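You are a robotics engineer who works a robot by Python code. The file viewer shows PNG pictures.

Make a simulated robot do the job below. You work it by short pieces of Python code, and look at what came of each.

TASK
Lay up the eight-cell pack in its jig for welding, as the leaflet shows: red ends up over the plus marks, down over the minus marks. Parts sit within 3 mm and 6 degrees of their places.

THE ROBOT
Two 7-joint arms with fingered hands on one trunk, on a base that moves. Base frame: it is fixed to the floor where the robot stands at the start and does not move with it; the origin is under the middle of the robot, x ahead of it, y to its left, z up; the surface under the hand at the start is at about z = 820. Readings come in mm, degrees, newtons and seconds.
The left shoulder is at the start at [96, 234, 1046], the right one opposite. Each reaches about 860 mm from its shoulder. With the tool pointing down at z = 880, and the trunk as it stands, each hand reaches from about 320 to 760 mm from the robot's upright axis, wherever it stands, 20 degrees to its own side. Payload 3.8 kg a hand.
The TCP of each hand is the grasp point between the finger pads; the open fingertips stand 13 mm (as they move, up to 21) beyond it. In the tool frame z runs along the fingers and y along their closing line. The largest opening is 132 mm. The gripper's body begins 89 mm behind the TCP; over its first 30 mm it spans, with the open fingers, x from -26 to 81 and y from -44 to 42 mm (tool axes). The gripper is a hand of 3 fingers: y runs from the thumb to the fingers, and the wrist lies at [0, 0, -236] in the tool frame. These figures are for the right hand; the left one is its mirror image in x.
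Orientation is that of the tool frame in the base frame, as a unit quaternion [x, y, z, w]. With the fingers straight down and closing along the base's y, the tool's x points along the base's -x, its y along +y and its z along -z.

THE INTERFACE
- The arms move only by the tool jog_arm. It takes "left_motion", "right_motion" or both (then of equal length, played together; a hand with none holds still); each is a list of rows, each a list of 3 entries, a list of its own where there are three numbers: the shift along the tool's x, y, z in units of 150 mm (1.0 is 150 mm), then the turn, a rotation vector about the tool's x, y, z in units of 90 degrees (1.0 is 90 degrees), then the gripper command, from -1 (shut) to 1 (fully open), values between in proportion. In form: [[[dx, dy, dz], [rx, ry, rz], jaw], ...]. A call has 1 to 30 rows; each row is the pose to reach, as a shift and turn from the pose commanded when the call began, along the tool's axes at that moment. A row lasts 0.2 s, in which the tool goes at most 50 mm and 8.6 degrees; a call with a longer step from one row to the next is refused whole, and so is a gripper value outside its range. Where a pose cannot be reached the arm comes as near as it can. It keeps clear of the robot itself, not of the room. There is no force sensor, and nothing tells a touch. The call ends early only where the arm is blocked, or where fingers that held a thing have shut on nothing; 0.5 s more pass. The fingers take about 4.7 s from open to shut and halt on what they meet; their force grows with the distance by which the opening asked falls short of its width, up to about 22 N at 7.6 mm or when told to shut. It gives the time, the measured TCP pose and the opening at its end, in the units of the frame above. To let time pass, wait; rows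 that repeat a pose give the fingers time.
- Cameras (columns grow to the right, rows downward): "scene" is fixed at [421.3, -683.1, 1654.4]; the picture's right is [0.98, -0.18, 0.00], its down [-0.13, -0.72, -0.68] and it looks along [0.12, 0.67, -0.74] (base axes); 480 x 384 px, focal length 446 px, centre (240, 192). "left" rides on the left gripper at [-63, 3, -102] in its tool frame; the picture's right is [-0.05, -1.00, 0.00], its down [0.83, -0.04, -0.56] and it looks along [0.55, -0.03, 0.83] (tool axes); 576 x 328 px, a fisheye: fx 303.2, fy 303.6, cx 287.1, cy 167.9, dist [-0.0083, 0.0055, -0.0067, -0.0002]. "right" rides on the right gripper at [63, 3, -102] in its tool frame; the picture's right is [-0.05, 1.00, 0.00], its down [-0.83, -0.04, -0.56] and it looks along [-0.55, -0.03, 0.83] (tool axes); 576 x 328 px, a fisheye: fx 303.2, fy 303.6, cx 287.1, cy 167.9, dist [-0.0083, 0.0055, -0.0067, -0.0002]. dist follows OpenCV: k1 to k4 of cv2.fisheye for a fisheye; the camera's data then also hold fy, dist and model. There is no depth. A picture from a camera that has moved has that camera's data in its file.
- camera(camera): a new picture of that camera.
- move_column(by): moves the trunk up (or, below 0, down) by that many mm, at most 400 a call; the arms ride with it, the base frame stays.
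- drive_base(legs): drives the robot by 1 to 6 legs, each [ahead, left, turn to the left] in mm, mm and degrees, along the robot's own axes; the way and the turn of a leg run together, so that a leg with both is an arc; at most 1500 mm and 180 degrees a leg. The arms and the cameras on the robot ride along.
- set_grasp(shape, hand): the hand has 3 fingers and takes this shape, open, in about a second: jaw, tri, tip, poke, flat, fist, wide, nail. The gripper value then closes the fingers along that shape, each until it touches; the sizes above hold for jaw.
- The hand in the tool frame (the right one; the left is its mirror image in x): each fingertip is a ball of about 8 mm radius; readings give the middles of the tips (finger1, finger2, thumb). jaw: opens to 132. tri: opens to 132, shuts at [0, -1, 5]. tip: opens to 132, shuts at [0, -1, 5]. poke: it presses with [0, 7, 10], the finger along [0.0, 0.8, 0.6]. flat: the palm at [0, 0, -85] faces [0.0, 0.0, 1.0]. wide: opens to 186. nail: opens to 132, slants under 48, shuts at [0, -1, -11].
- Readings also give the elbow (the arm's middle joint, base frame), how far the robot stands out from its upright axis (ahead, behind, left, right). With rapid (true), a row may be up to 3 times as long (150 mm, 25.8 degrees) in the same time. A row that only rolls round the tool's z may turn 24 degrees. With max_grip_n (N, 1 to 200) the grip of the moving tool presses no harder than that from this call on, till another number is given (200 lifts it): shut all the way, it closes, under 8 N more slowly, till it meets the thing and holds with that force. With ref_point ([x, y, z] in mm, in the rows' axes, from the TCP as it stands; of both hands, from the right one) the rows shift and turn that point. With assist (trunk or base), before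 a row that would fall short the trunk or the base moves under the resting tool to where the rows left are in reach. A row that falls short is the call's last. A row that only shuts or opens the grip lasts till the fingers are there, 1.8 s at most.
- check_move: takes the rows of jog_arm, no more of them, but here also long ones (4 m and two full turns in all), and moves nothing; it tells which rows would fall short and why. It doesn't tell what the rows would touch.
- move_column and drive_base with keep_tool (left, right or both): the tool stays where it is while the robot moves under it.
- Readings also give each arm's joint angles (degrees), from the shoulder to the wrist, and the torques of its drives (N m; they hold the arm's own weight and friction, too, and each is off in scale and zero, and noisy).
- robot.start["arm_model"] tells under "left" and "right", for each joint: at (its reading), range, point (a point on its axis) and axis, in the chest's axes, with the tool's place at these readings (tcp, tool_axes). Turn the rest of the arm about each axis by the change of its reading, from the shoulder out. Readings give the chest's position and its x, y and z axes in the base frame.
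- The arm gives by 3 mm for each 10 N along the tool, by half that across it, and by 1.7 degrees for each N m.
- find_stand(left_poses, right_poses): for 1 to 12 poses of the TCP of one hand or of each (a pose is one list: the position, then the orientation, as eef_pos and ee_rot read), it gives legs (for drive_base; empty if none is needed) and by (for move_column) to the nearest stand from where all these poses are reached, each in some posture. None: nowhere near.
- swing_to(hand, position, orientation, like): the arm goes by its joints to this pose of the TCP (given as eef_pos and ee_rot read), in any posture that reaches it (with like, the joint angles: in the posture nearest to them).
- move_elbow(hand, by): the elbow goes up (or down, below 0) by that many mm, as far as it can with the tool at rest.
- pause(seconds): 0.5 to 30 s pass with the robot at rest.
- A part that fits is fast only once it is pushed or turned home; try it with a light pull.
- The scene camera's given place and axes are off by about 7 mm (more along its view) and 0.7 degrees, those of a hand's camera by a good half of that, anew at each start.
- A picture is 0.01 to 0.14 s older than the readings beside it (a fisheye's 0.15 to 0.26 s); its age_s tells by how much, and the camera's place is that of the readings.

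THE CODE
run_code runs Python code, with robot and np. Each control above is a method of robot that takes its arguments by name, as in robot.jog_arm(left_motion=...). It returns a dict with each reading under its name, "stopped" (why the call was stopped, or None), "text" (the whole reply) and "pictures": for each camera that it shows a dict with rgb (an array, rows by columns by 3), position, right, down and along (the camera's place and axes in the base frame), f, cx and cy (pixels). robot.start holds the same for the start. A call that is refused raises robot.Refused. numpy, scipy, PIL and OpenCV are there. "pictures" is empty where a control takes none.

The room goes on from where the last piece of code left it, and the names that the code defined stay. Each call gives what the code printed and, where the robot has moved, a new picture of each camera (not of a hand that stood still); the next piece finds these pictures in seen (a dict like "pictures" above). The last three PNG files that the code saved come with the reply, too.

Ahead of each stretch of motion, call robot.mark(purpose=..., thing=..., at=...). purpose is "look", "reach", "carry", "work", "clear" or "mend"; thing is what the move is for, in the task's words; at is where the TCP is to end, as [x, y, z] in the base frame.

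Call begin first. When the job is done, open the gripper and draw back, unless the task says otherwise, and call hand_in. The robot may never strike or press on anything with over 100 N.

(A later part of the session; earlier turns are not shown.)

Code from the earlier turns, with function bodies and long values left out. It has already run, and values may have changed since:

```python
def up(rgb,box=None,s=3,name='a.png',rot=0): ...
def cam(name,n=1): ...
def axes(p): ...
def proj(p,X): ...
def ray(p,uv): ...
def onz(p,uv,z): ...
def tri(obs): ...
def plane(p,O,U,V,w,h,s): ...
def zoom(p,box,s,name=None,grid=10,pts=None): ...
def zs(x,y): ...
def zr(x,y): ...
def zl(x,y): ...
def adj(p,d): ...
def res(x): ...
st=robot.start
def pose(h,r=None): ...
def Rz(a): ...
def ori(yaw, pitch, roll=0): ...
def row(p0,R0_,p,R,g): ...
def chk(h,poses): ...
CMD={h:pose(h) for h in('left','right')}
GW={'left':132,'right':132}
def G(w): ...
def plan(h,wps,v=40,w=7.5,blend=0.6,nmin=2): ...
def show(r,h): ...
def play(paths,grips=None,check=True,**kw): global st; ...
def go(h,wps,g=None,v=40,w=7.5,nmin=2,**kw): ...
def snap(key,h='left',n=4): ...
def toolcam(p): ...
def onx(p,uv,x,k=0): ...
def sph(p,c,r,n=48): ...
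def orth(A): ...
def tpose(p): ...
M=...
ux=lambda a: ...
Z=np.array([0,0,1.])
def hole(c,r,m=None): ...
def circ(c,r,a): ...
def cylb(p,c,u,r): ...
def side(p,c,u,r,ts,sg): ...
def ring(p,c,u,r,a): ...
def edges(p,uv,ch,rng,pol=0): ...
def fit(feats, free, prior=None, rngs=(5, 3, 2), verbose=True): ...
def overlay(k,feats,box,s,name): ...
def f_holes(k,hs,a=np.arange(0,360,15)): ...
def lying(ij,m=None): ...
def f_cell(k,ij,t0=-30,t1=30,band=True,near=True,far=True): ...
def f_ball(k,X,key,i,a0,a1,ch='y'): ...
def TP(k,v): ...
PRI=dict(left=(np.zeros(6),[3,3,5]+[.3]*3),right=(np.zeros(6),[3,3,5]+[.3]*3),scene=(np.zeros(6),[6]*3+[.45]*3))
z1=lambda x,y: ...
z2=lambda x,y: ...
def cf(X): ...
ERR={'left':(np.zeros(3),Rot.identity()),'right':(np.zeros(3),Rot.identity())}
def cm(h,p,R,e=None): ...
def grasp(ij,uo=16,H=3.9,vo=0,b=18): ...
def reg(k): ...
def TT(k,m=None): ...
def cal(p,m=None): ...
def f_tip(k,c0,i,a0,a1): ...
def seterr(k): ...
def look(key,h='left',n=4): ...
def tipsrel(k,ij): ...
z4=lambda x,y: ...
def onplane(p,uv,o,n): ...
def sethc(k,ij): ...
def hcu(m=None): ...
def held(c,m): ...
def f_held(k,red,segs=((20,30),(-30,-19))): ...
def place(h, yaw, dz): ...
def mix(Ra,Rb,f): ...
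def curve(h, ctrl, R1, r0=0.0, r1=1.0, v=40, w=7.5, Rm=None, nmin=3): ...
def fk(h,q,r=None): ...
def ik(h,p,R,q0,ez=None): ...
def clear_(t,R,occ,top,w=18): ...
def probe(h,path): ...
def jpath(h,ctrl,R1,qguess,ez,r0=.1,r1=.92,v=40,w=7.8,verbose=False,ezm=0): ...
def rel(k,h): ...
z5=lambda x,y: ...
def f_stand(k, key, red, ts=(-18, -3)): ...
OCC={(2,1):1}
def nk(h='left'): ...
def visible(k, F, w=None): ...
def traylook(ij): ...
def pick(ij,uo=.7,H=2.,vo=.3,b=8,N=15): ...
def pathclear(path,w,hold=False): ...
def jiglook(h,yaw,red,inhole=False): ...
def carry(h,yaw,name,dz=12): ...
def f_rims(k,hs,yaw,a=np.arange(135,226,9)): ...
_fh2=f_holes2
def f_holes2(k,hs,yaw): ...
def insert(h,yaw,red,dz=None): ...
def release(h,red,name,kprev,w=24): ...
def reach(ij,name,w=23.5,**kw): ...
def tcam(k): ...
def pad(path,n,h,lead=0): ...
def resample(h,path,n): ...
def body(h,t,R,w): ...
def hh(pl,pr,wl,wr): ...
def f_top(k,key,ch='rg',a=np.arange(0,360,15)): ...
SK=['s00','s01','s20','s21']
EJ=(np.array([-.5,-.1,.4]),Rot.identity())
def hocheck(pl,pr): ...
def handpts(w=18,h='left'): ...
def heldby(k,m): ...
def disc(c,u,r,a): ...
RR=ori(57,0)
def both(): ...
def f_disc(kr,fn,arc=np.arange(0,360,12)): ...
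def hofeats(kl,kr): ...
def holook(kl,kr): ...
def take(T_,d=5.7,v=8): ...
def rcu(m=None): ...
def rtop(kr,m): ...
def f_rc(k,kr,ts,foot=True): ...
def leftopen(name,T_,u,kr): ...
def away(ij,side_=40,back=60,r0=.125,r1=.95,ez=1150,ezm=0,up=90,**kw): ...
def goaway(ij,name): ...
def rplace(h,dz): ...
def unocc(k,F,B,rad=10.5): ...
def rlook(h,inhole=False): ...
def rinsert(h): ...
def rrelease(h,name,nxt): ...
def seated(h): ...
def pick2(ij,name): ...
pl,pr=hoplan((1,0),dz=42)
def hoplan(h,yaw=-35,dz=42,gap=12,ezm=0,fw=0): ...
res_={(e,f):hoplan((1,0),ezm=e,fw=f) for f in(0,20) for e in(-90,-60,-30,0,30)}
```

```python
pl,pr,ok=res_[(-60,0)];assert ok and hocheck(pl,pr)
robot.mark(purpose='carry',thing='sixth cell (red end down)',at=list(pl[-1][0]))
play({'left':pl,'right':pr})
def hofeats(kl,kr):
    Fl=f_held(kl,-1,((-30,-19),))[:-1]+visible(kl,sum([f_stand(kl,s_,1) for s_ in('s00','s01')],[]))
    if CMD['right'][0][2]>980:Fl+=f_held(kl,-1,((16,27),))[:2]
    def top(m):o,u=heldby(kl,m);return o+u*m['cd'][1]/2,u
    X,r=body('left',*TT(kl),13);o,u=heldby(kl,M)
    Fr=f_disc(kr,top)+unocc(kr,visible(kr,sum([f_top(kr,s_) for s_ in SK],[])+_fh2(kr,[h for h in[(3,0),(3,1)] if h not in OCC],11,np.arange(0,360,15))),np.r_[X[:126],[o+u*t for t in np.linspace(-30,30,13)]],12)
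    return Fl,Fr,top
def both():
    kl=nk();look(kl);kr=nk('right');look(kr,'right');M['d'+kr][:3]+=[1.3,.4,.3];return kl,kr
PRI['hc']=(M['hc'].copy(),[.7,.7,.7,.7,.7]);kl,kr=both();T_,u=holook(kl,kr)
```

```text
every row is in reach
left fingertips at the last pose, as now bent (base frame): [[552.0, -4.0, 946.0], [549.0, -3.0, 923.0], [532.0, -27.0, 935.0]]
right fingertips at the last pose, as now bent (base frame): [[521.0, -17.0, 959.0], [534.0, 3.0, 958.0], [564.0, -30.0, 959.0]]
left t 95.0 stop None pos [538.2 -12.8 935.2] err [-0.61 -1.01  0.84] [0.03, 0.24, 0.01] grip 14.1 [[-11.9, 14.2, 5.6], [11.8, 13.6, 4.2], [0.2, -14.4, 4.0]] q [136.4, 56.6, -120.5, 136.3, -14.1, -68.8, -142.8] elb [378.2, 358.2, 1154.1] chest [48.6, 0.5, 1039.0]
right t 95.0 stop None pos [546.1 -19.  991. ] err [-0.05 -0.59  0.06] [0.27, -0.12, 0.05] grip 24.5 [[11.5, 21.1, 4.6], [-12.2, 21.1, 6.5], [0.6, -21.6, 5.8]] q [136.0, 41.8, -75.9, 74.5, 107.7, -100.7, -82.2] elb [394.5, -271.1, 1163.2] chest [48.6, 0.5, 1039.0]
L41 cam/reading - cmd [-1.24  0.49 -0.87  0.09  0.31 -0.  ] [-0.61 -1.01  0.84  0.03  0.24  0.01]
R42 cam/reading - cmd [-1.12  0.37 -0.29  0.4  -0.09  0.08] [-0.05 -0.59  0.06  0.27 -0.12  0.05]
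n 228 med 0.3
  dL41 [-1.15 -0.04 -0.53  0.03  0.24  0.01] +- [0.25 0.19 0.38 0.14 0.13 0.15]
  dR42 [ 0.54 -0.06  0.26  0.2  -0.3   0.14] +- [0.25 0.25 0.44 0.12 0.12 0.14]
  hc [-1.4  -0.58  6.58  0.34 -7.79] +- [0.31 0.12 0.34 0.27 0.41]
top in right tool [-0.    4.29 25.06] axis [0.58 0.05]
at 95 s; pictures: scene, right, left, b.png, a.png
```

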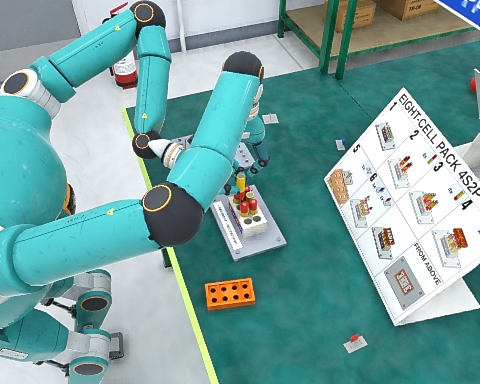

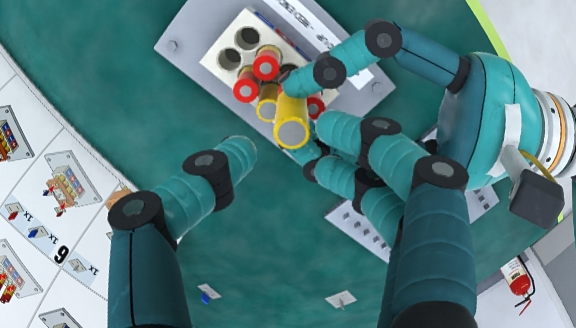

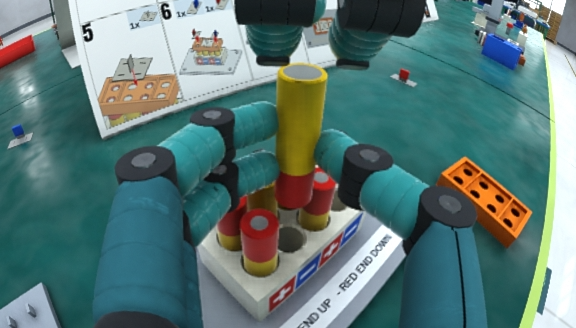

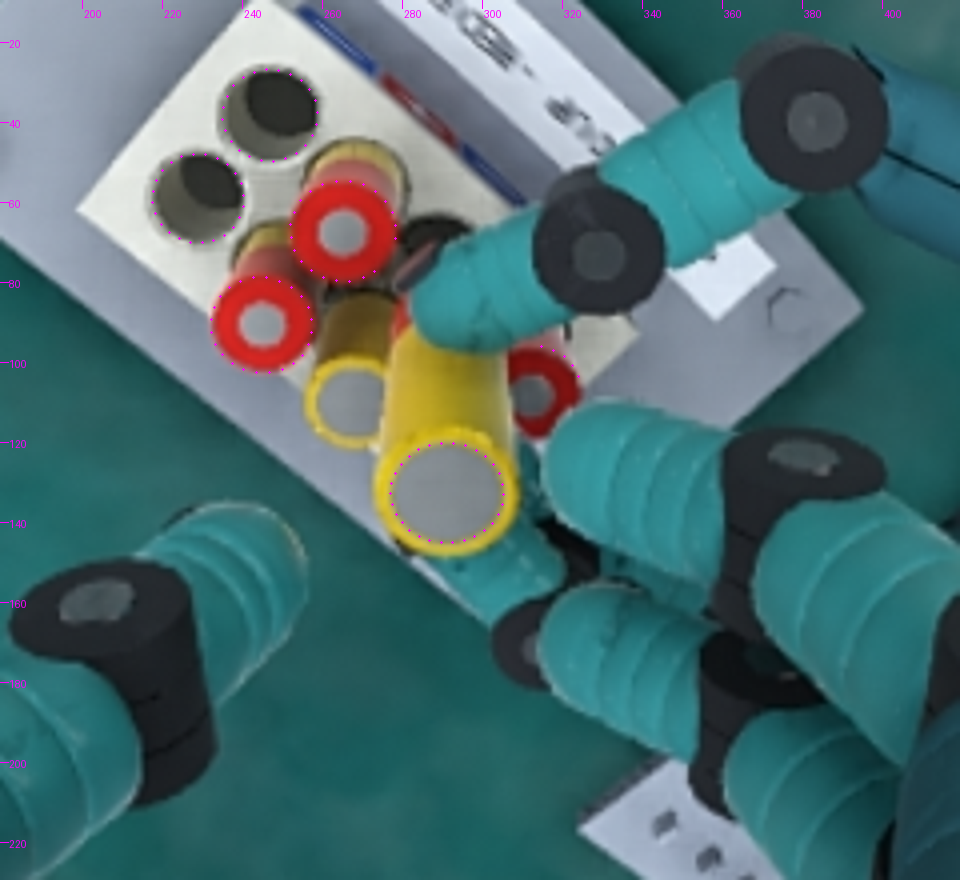

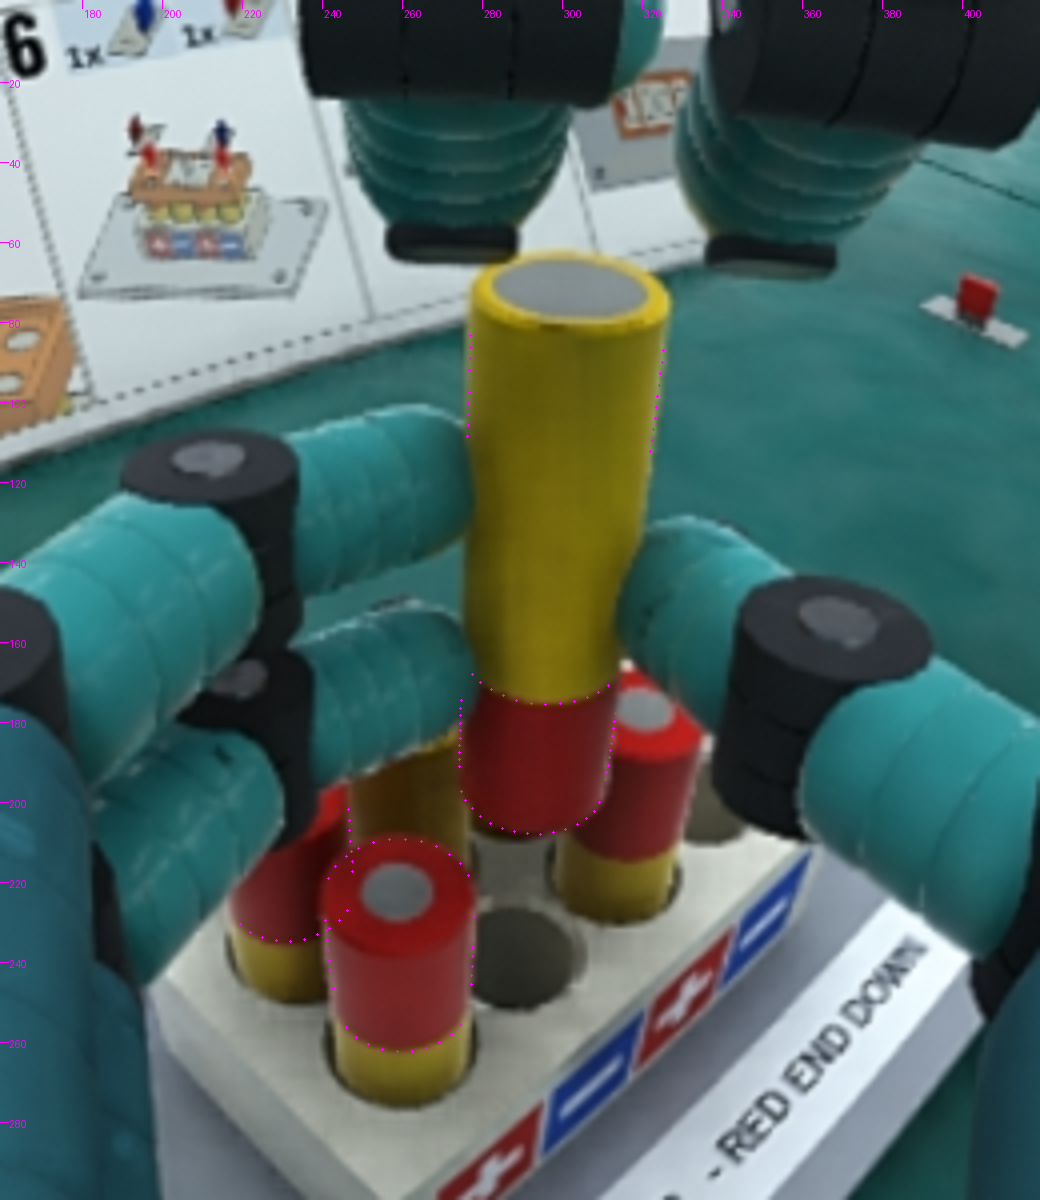

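```python
def take(T_,name,d=6.,v=9):
    g=T_-Z*d-RR.apply([0,3.4,5]);robot.mark(purpose='reach',thing=name,at=list(g))
    g,R=cm('right',g,RR);path=plan('right',[(g,R)],v=v)
    path.append(path[-1]);play({'right':path},{'right':[GW['right']]*(len(path)-1)+[0]},max_grip_n=13)
take(T_,'sixth cell (red end down)')
PRI['hc']=(M['hc'].copy(),[.3,.3,.3,.5,.5]);kl,kr=both();T_,u=holook(kl,kr)
```

```text
right t 97.8 stop None pos [544.9 -17.8 965.5] err [-0.56  0.12  0.62] [0.4, -0.19, 0.11] grip 6.4 [[11.6, 11.8, 5.0], [-12.0, 12.8, 6.4], [-0.3, -11.7, 3.1]] q [134.4, 42.5, -77.8, 77.5, 107.3, -97.5, -81.3] elb [397.0, -276.1, 1152.5] chest [48.7, 0.5, 1038.7]
L43 cam/reading - cmd [ 0.14 -0.18 -0.19  0.01 -0.16 -0.06] [-0.61 -1.01  1.04 -0.01 -0.09 -0.23]
R44 cam/reading - cmd [ 0.11 -0.01  1.84  0.45 -0.13  0.13] [-0.56  0.12  0.62  0.4  -0.19  0.11]
n 200 med 0.29
  dL43 [-1.37  0.08  0.13 -0.05 -0.04 -0.09] +- [0.25 0.19 0.36 0.14 0.14 0.15]
  dR44 [ 0.77 -0.28  0.78  0.28 -0.26  0.16] +- [0.23 0.21 0.41 0.13 0.12 0.14]
  hc [-1.55 -0.61  6.4   0.61 -8.24] +- [0.2  0.16 0.22 0.35 0.36]
top in right tool [-0.12  4.52 -1.35] axis [0.09 0.61]
at 98 s; pictures: scene, right, b.png, a.png
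```

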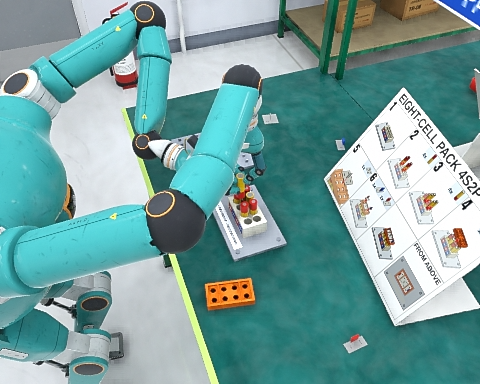

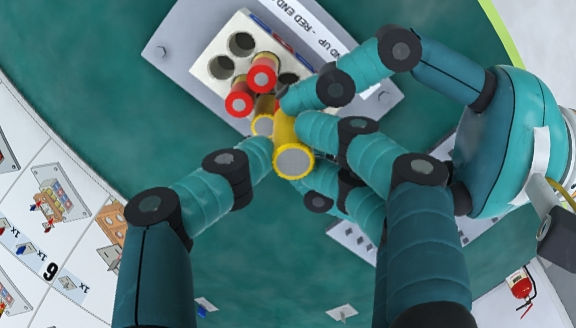

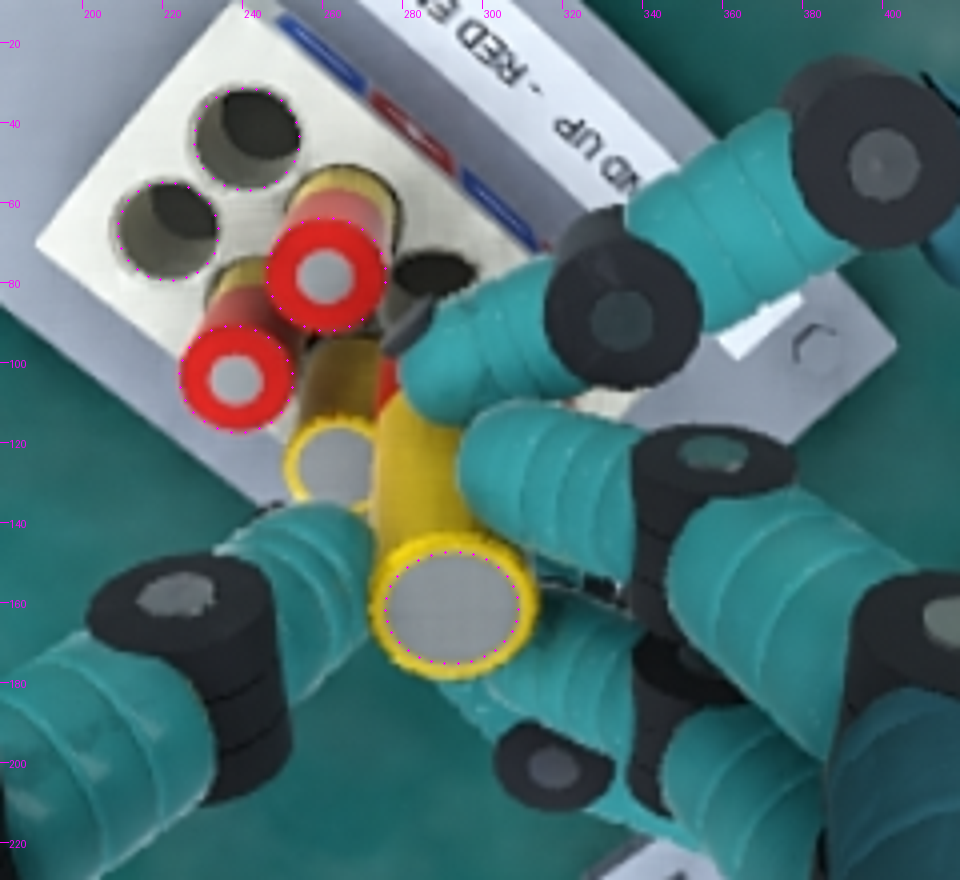

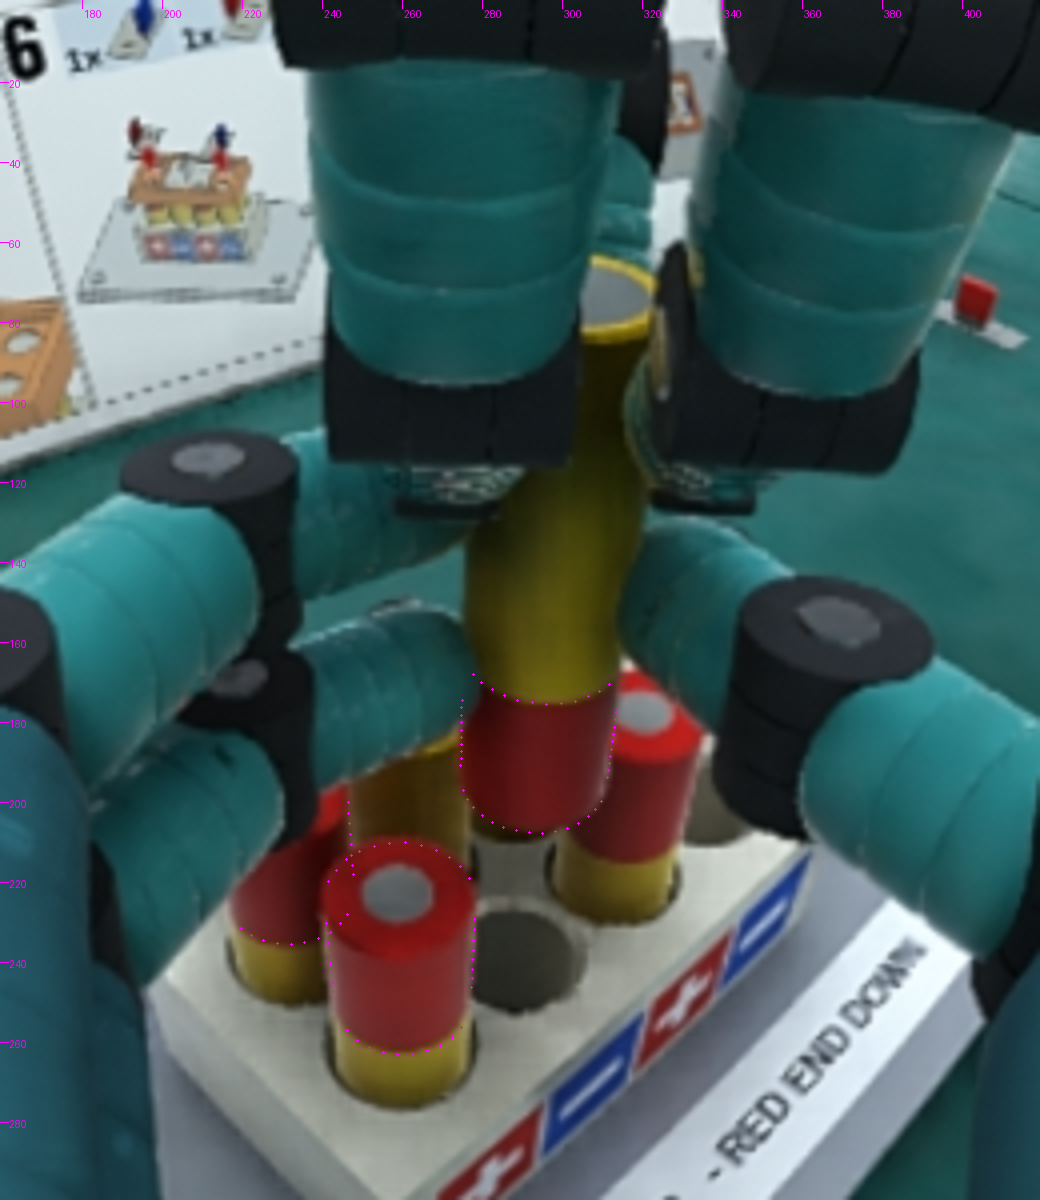

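```python
def goaway(ij,name):
    for sd,ezm in[(28,-20),(20,-50),(20,0),(40,-50),(35,20)]:
        pl,c1,c2,g=away(ij,sd,ezm=ezm)
        if c1>1.5 and c2>3 and all('every' in x for x in probe('left',pl)):break
    else:raise RuntimeError('no path')
    robot.mark(purpose='reach',thing=name,at=list(g));play({'left':pl},{'left':[30]*6+[23.5]*(len(pl)-6)})
def lower(h,name):
    robot.mark(purpose='carry',thing=name,at=list(rplace(h,-9)[0]))
    k,f=rlook(h)
    go('right',[cm('right',*rplace(h,37)),cm('right',*rplace(h,7))],v=10);return rlook(h)
kl,kr=leftopen('sixth cell (red end down)',T_,u,kr)
assert abs(M['rc'][2]+1)<2
goaway((0,2),'seventh cell (red end down)')
kr,f=lower((1,0),'sixth cell (red end down)')
```

```text
[-0.12  4.52 -1.35  0.6  -0.34]
left t 99.2 stop None pos [538.  -12.8 935.4] err [-0.81 -1.01  1.04] [-0.01, -0.17, 0.1] grip 29.7 [[-12.2, 22.2, 4.7], [12.2, 22.2, 5.0], [0.1, -23.8, 4.5]] q [136.2, 56.5, -120.5, 136.3, -14.7, -69.2, -142.9] elb [377.8, 351.9, 1149.8] chest [48.7, 0.5, 1038.7]
L45 cam/reading - cmd [-0.   -0.23 -0.27  0.04 -0.19 -0.04] [-0.81 -1.01  1.04 -0.01 -0.17  0.1 ]
R46 cam/reading - cmd [ 0.07  0.06  1.84  0.44 -0.15  0.1 ] [-0.56  0.12  0.62  0.3  -0.25  0.11]
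n 218 med 0.24
  dL45 [-0.99 -0.2  -0.22  0.01 -0.05  0.02] +- [0.29 0.2  0.4  0.14 0.14 0.15]
  dR46 [ 0.58 -0.09  0.99  0.2  -0.31  0.15] +- [0.24 0.21 0.4  0.13 0.12 0.14]
  rc [-0.08  4.72 -1.46  0.65 -1.37] +- [0.25 0.13 0.39 0.41 0.47]
(0, 2) 28 1150 -20 20 3.9 5.9 14 every row is in reach ['every row is in reach', 'every row is in reach']
left t 103.7 stop None pos [462.2 201.5 866.2] err [-1.68  0.99  1.04] [-0.0, -0.17, 0.11] grip 23.4 [[-11.1, 20.2, 5.3], [12.4, 18.5, 4.8], [0.5, -21.5, 3.8]] q [147.8, 73.1, -117.5, 110.1, -60.0, 72.6, -25.6] elb [312.9, 423.4, 1196.5] chest [48.8, 0.1, 1036.8]
R47 cam/reading - cmd [ 0.07  0.14  1.83  0.43 -0.15  0.11] [-0.66  0.32  0.62  0.3  -0.25  0.11]
n 186 med 0.2
  dR47 [ 0.72 -0.08  1.08  0.2  -0.3   0.13] +- [0.24 0.22 0.42 0.13 0.13 0.14]
  rc [-0.06  4.63 -1.52  0.82 -1.95] +- [0.17 0.11 0.25 0.2  0.21]
foot-hole [-0.08 -1.11 42.57] tilt [-1.19  1.75]
right t 105.1 stop None pos [545.6 -18.7 928.2] err [-1.24 -0.   -0.99] [0.19, 0.1, 0.01] grip 6.4 [[11.6, 11.8, 5.0], [-12.0, 12.8, 6.4], [-0.3, -11.7, 3.1]] q [130.3, 43.1, -77.6, 79.4, 106.0, -94.4, -81.1] elb [405.8, -282.7, 1130.9] chest [48.8, 0.0, 1036.8]
R48 cam/reading - cmd [-2.38 -0.52  0.53  0.19  0.06  0.09] [-1.24 -0.   -0.99  0.19  0.1   0.01]
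n 178 med 0.2
  dR48 [ 0.79 -0.32  0.8   0.05 -0.18  0.11] +- [0.19 0.16 0.39 0.13 0.13 0.13]
  rc [-0.04  4.64 -1.58  0.89 -1.96] +- [0.17 0.11 0.25 0.2  0.22]
foot-hole [-0.11 -0.48  6.78] tilt [0.15 0.21]
at 105 s; pictures: scene, right, left, c.png, b.png
```

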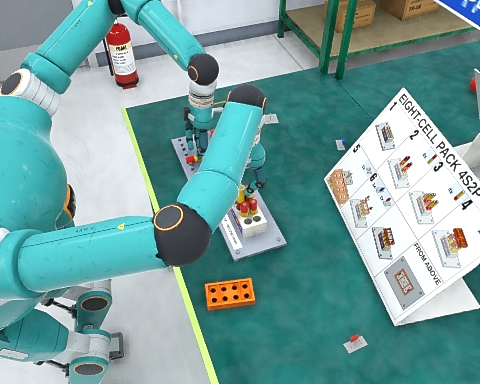

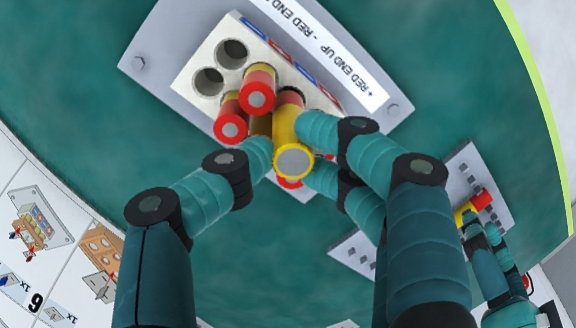

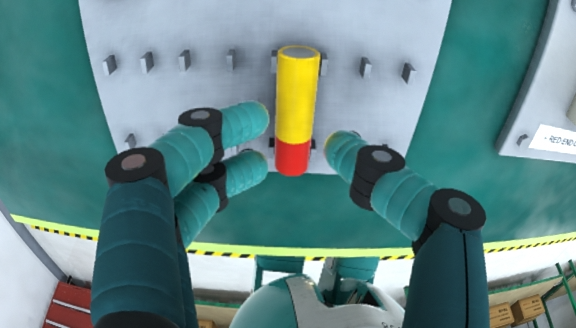

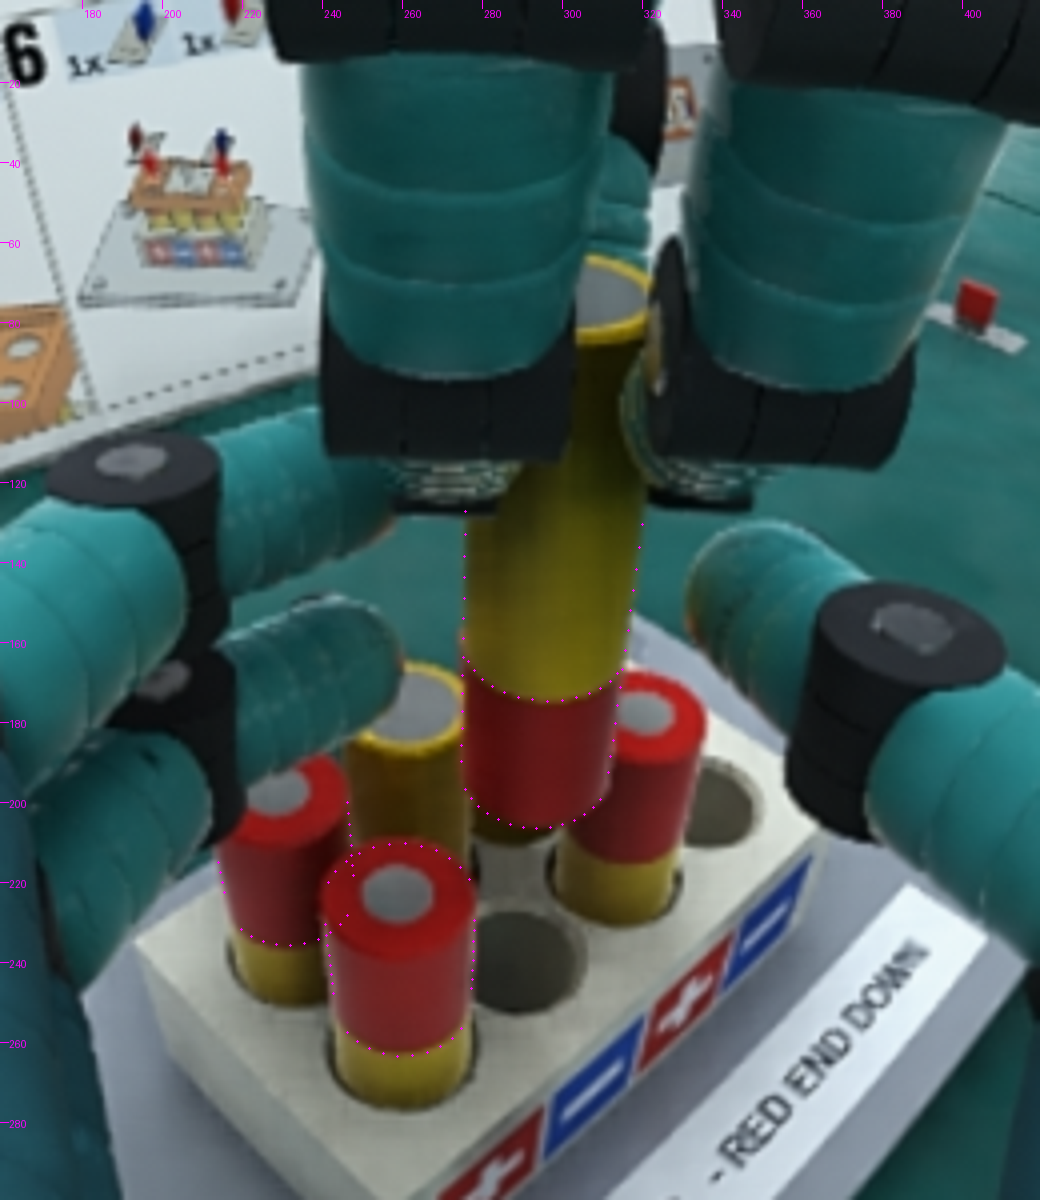

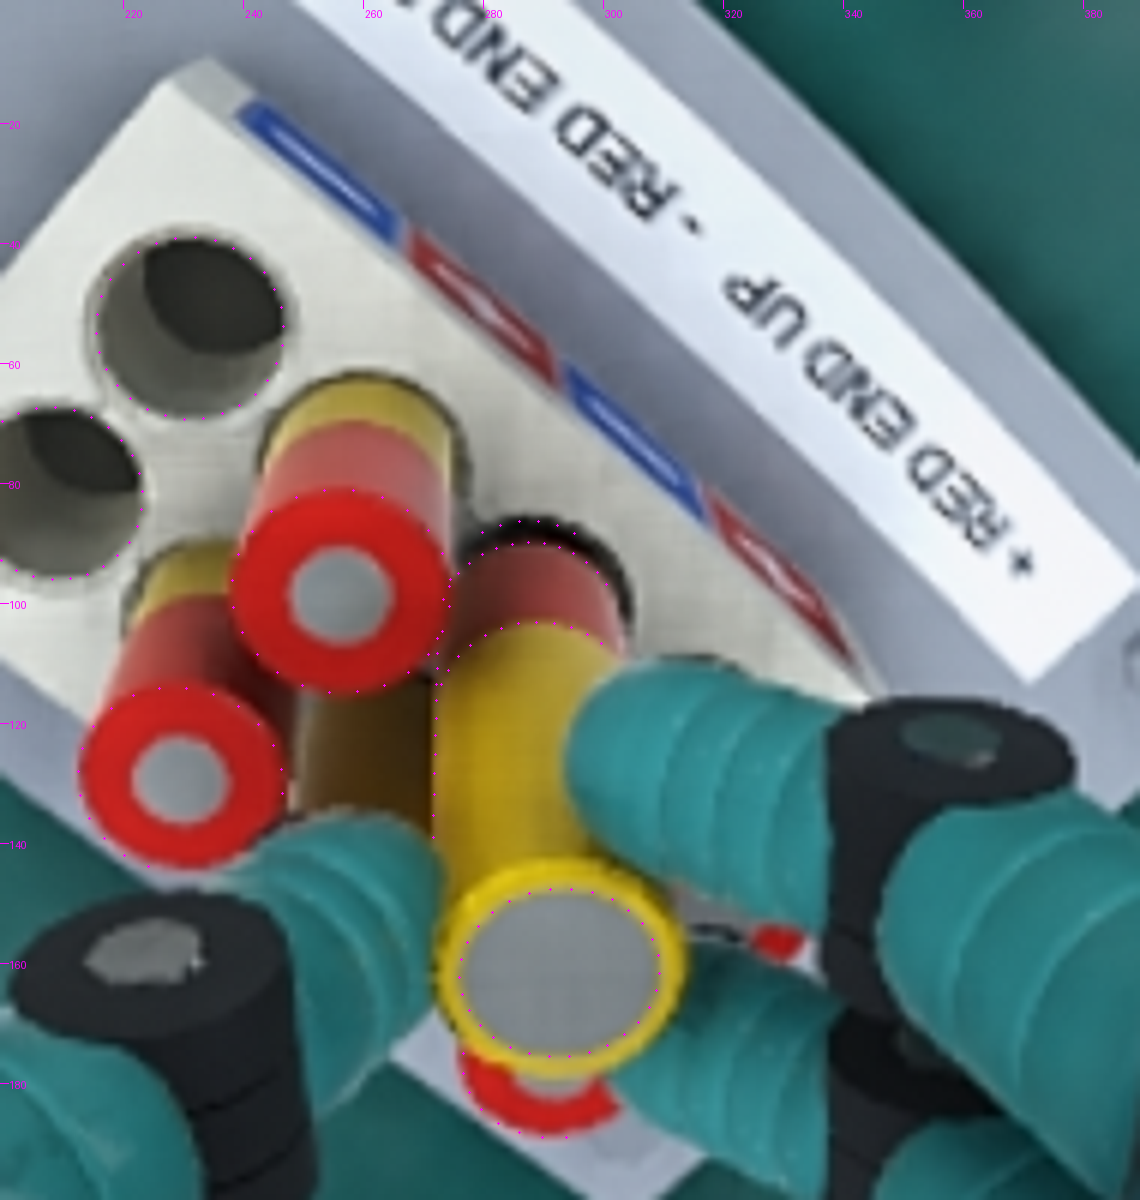

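```python
z0=M['rc'][2];kr,f=rinsert((1,0));assert f[2]<-6 and abs(M['rc'][2]-z0)<1.5 and np.abs(f[:2]).max()<1.5
kr=rrelease((1,0),'sixth cell (red end down)',(3,1));assert abs(M['s10'][2]-898)<4
pick2((0,2),'seventh cell (red end down)')
res_={e:hoplan((3,1),ezm=e) for e in(-90,-60,-30,0)}
```

```text
dz -8.575886180389375
right t 106.3 stop None pos [546.  -18.4 913.8] err [-0.79  0.05 -0.04] [-0.12, 0.2, -0.01] grip 6.6 [[11.8, 10.5, 4.8], [-12.0, 12.8, 6.4], [-0.3, -13.2, 3.6]] q [128.9, 43.0, -77.8, 80.3, 104.9, -93.1, -80.7] elb [407.8, -286.9, 1125.9] chest [48.9, 0.0, 1036.8]
R49 cam/reading - cmd [-0.98  0.14  0.9  -0.04  0.15  0.12] [-0.79  0.05 -0.04 -0.12  0.2  -0.01]
n 163 med 0.2
  dR49 [ 0.47 -0.02  1.16 -0.16 -0.01  0.11] +- [0.17 0.14 0.35 0.13 0.13 0.13]
  rc [ 0.03  4.33 -1.95  0.88 -1.75] +- [0.34 0.12 0.56 0.39 0.4 ]
foot-hole [-0.47 -0.03 -7.85] tilt [0.34 0.09]
right t 108.8 stop None pos [ 575.   -56.4 1019.5] err [-1.56  0.94  1.5 ] [0.3, 0.16, -0.03] grip 26.4 [[11.7, 20.6, 5.1], [-11.7, 21.1, 5.0], [-0.1, -21.6, 3.3]] q [137.8, 43.8, -75.8, 66.7, 107.3, -104.8, -90.9] elb [395.2, -278.3, 1172.7] chest [49.3, 0.3, 1038.9]
R50 cam/reading - cmd [-2.97  0.74  2.03  0.36  0.14  0.05] [-1.56  0.94  1.5   0.3   0.16 -0.03]
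n 68 med 0.28
  dR50 [-1.35  0.95  1.32  0.29  0.06  0.02] +- [0.3  0.32 0.47 0.13 0.13 0.14]
n 30 med 0.1
  s10 [543.59 -16.22 897.68] +- [0.2  0.39 1.08]
top-hole [-0.15  0.04 36.46]
L51 cam/reading - cmd [-0.11 -0.65  1.34 -0.09 -0.23  0.02] [-1.48  0.69  1.14 -0.11 -0.18  0.12]
n 47 med 0.3
  dL51 [ 0.08 -0.61  0.1  -0.09 -0.18 -0.01] +- [0.25 0.14 0.36 0.15 0.15 0.14]
n 47 med 0.2
  c02 [464.47 200.27  11.41] +- [0.16 0.1  0.28]
tips u,v,H [[9.8, 19.9, 22.2], [-13.4, 18.3, 26.0], [-1.7, -21.8, 25.4]]
left t 111.0 stop None pos [463.1 199.5 843.7] err [-0.81 -1.55  0.97] [-0.15, 0.11, -0.25] grip 14.5 [[-11.5, 13.8, 4.8], [11.5, 13.8, 4.8], [0.8, -14.6, 3.0]] q [145.9, 71.8, -119.2, 110.1, -61.1, 69.6, -25.7] elb [317.7, 420.2, 1186.3] chest [48.9, -0.3, 1038.0]
L52 cam/reading - cmd [ 0.13 -1.3   1.22 -0.11  0.04 -0.27] [-0.81 -1.55  0.97 -0.15  0.11 -0.25]
n 39 med 0.2
  dL52 [ 0.26 -0.24 -0.09 -0.1   0.04 -0.24] +- [0.18 0.13 0.25 0.14 0.15 0.11]
tips u,v,H [[10.6, 14.3, 0.1], [-12.2, 14.4, 3.3], [-1.5, -14.0, 3.6]]
hc [-1.11 -0.59  6.34  0.24 -8.22]
-90 0 24 11.5 23.6 4 True ['every row is in reach', 'left hand would fall short: row 25 (row 25: joint 3, 7 at its end (1 is at the shoulder); ']
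-60 0 23 11.5 23.6 4 True ['every row is in reach', 'left hand would fall short: row 24 (row 24: joint 3, 7 at its end (1 is at the shoulder); ']
-30 0 22 11.5 23.6 4 True ['every row is in reach', 'left hand would fall short: row 23 (row 23: joint 3, 7 at its end (1 is at the shoulder); ']
0 0 21 11.5 23.6 4 True ['every row is in reach', 'left hand would fall short: row 22 (row 22: joint 3, 7 at its end (1 is at the shoulder); ']
at 111 s; pictures: scene, right, left, b.png, c.png, a.png
```

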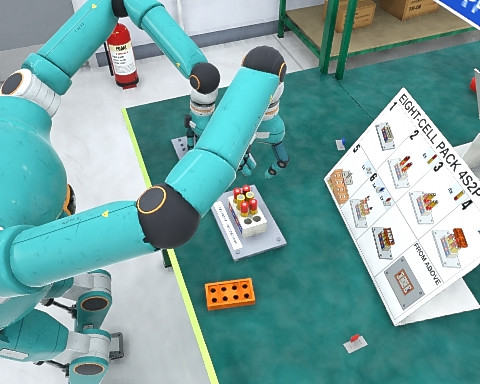

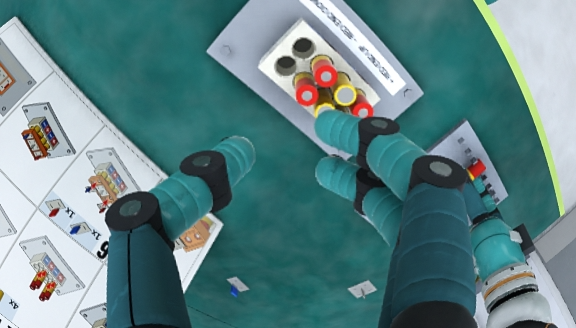

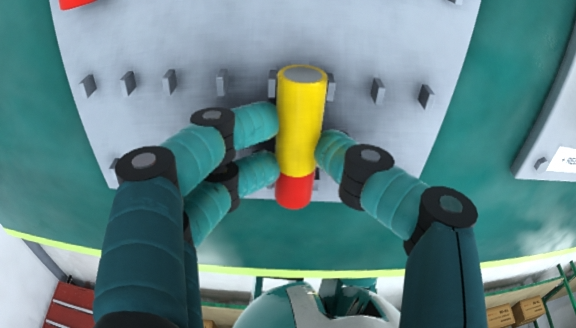

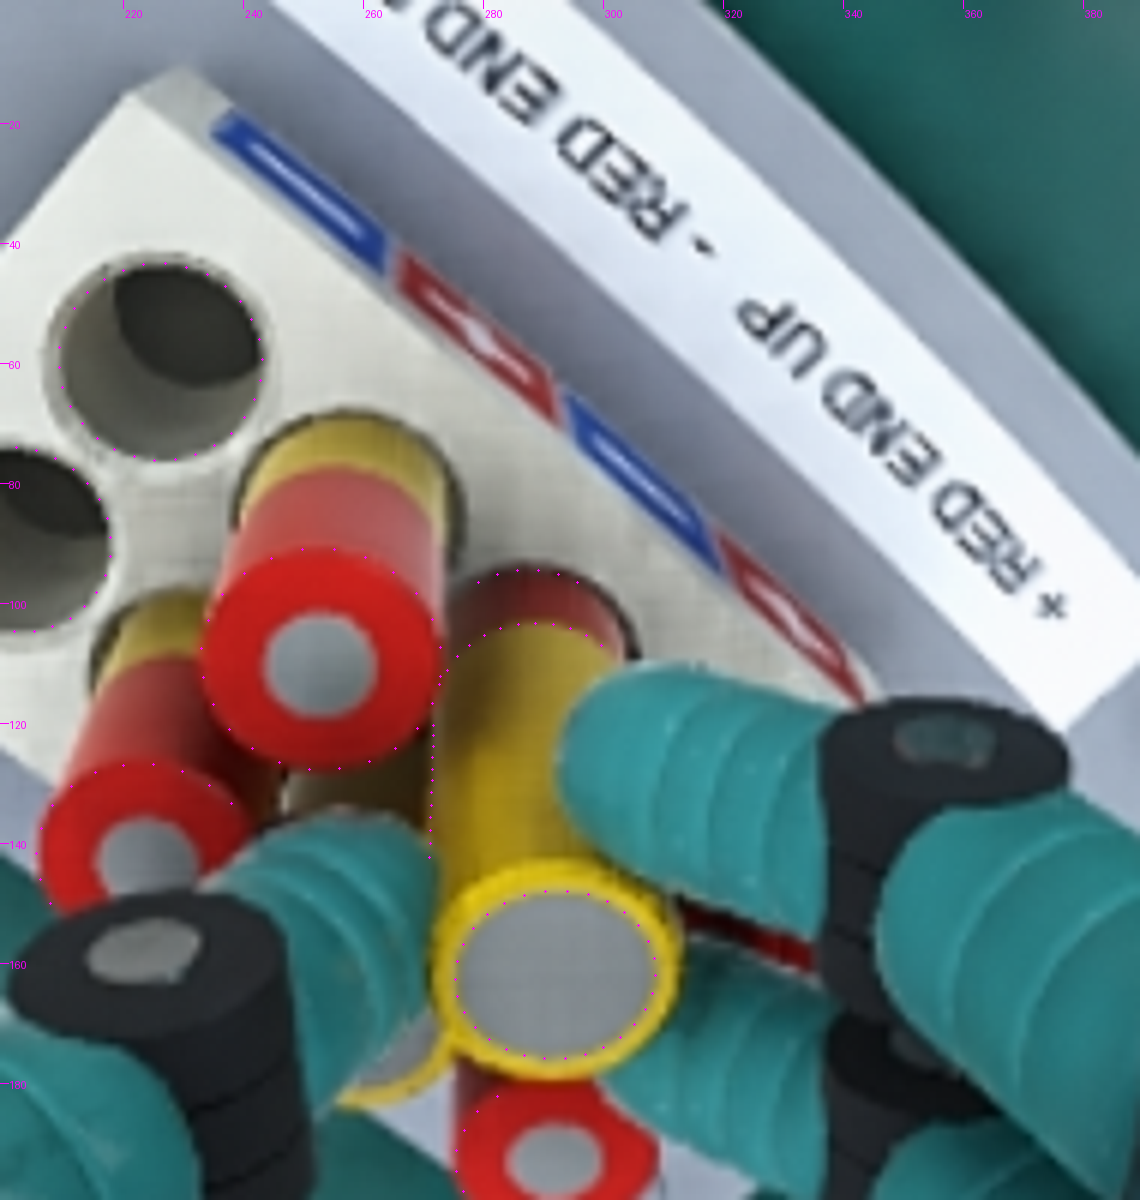

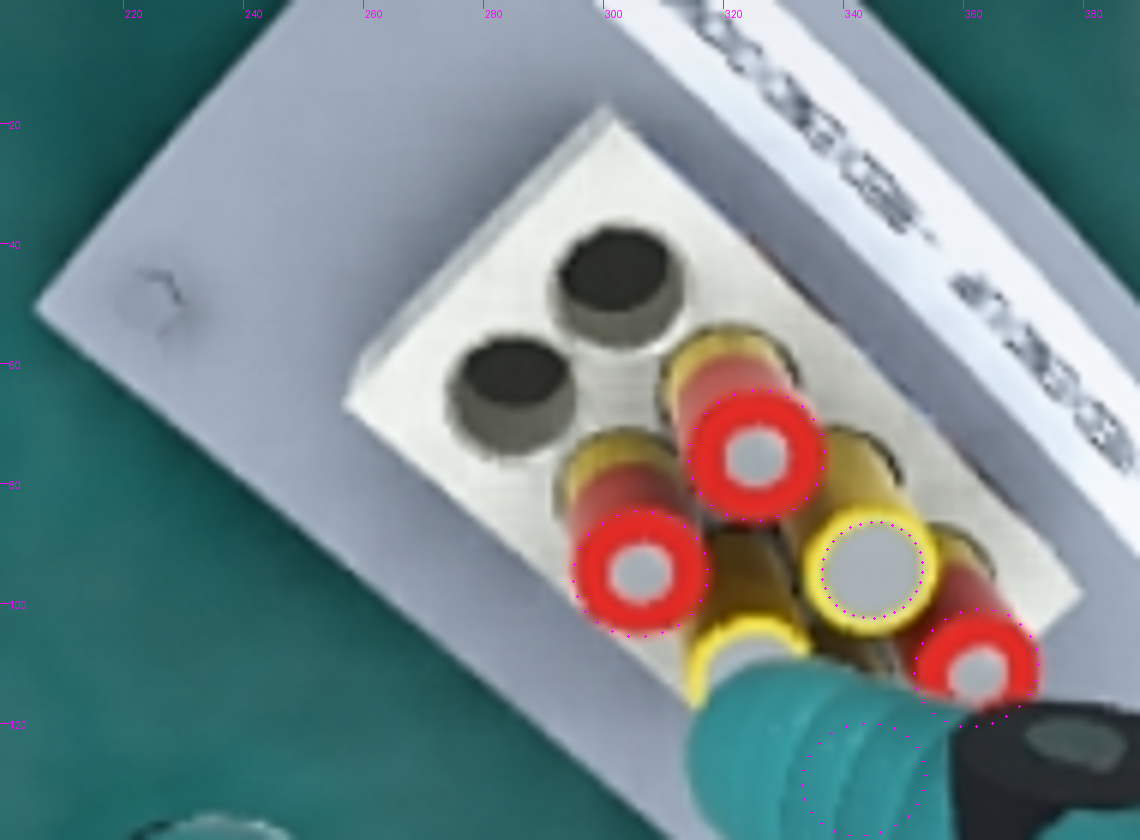

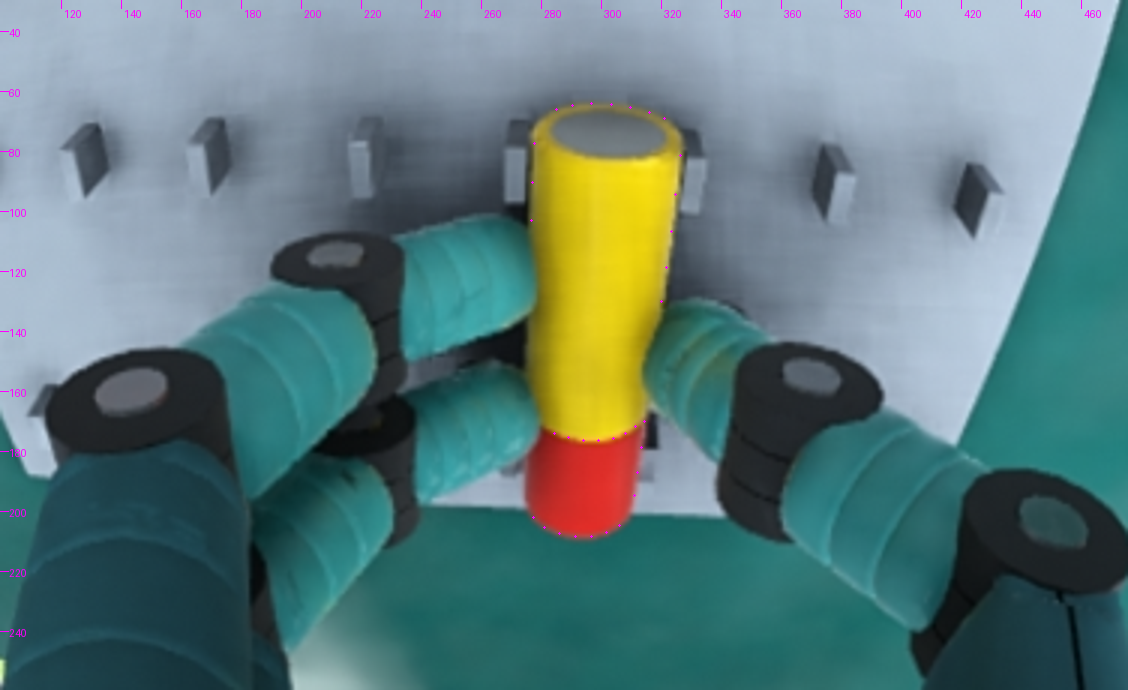

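```python
def hofeats(kl,kr):
    Fl=f_held(kl,-1,((-30,-19),))[:-1]+visible(kl,sum([f_stand(kl,s_,1) for s_ in('s00','s20')],[])+f_stand(kl,'s01',1)[2:3]+f_stand(kl,'s21',1)[2:3])
    if CMD['right'][0][2]>980:Fl+=f_held(kl,-1,((16,27),))[:2]
    def top(m):o,u=heldby(kl,m);return o+u*m['cd'][1]/2,u
    X,r=body('left',*TT(kl),13);o,u=heldby(kl,M)
    Fr=f_disc(kr,top)+unocc(kr,visible(kr,sum([f_top(kr,s_) for s_ in SK],[])+_fh2(kr,[h for h in[(3,0),(3,1)] if h not in OCC],11,np.arange(0,360,15))),np.r_[X[:126],[o+u*t for t in np.linspace(-30,30,13)]],12)
    return Fl,Fr,top
def handover(pl,pr,name):
    assert hocheck(pl,pr)
    robot.mark(purpose='carry',thing=name,at=list(pl[-1][0]));play({'left':pl,'right':pr})
    PRI['hc']=(M['hc'].copy(),[.7]*5);kl,kr=both();T_,u=holook(kl,kr)
    t,R=TT(kr);assert np.abs(R.inv().apply(T_-t)-[0,3.2,25]).max()<3.5
    take(T_,name);PRI['hc']=(M['hc'].copy(),[.3,.3,.3,.5,.5]);kl,kr=both();T_,u=holook(kl,kr);return kl,kr,T_,u
pl,pr,ok=res_[-45+15];assert ok
kl,kr,T_,u=handover(pl,pr,'seventh cell (red end down)')
```

```text
every row is in reach
left fingertips at the last pose, as now bent (base frame): [[583.0, -45.0, 946.0], [580.0, -43.0, 923.0], [563.0, -66.0, 935.0]]
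right fingertips at the last pose, as now bent (base frame): [[554.0, -57.0, 959.0], [567.0, -37.0, 959.0], [596.0, -71.0, 960.0]]
left t 115.7 stop None pos [569.6 -53.4 936.1] err [-0.43 -1.7   1.6 ] [0.08, 0.08, -0.17] grip 14.5 [[-11.5, 13.8, 4.8], [11.5, 13.8, 4.8], [0.8, -14.6, 3.0]] q [141.8, 47.0, -123.4, 126.7, -10.0, -66.4, -136.2] elb [389.9, 299.5, 1175.3] chest [49.3, 1.0, 1038.8]
right t 115.7 stop None pos [577.  -58.9 991.1] err [-1.5  -0.23  0.5 ] [0.08, 0.21, -0.01] grip 26.4 [[11.7, 20.6, 5.1], [-11.7, 21.1, 5.0], [-0.1, -21.6, 3.3]] q [134.9, 44.4, -76.7, 69.6, 105.9, -102.1, -90.1] elb [394.6, -285.0, 1160.5] chest [49.3, 1.0, 1038.8]
L53 cam/reading - cmd [-0.12 -0.54 -0.24  0.06  0.03  0.05] [-0.43 -1.7   1.6   0.08  0.08 -0.17]
R54 cam/reading - cmd [-2.19  0.62 -0.36  0.08  0.16  0.01] [-1.5  -0.23  0.5   0.08  0.21 -0.01]
n 174 med 0.29
  dL53 [-0.48 -0.68  0.47  0.11 -0.09 -0.09] +- [0.21 0.17 0.33 0.14 0.14 0.14]
  dR54 [ 0.12  1.16  0.89  0.15  0.06 -0.03] +- [0.26 0.31 0.45 0.13 0.13 0.15]
  hc [-1.23 -0.74  6.22  0.14 -9.46] +- [0.31 0.08 0.33 0.18 0.4 ]
top in right tool [ 1.67  4.83 24.34] axis [-1.16  0.52]
right t 118.2 stop None pos [576.2 -60.5 965.5] err [-0.19 -1.16  0.24] [-0.06, 0.2, -0.05] grip 9.3 [[12.0, 10.9, 4.7], [-12.3, 14.2, 4.7], [-0.1, -13.0, 4.6]] q [133.4, 45.5, -78.3, 73.0, 105.8, -99.0, -88.8] elb [399.9, -290.8, 1148.8] chest [49.0, 0.5, 1038.6]
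L55 cam/reading - cmd [-0.26 -0.75  0.1   0.02  0.03  0.01] [-0.53 -1.9   1.9   0.02  0.1   0.07]
R56 cam/reading - cmd [-0.55 -2.17  1.2  -0.07  0.13 -0.12] [-0.19 -1.16  0.24 -0.06  0.2  -0.05]
n 150 med 0.3
  dL55 [-0.26 -0.57  0.51  0.1   0.04 -0.01] +- [0.2  0.17 0.31 0.14 0.14 0.14]
  dR56 [ 0.01 -0.36  0.64 -0.04  0.04 -0.06] +- [0.28 0.29 0.42 0.13 0.14 0.15]
  hc [-1.2  -0.9   6.4  -0.09 -9.16] +- [0.2  0.15 0.21 0.33 0.35]
top in right tool [-1.29  3.61 -1.24] axis [-0.91  0.17]
at 118 s; pictures: scene, right, left, b.png, a.png
```

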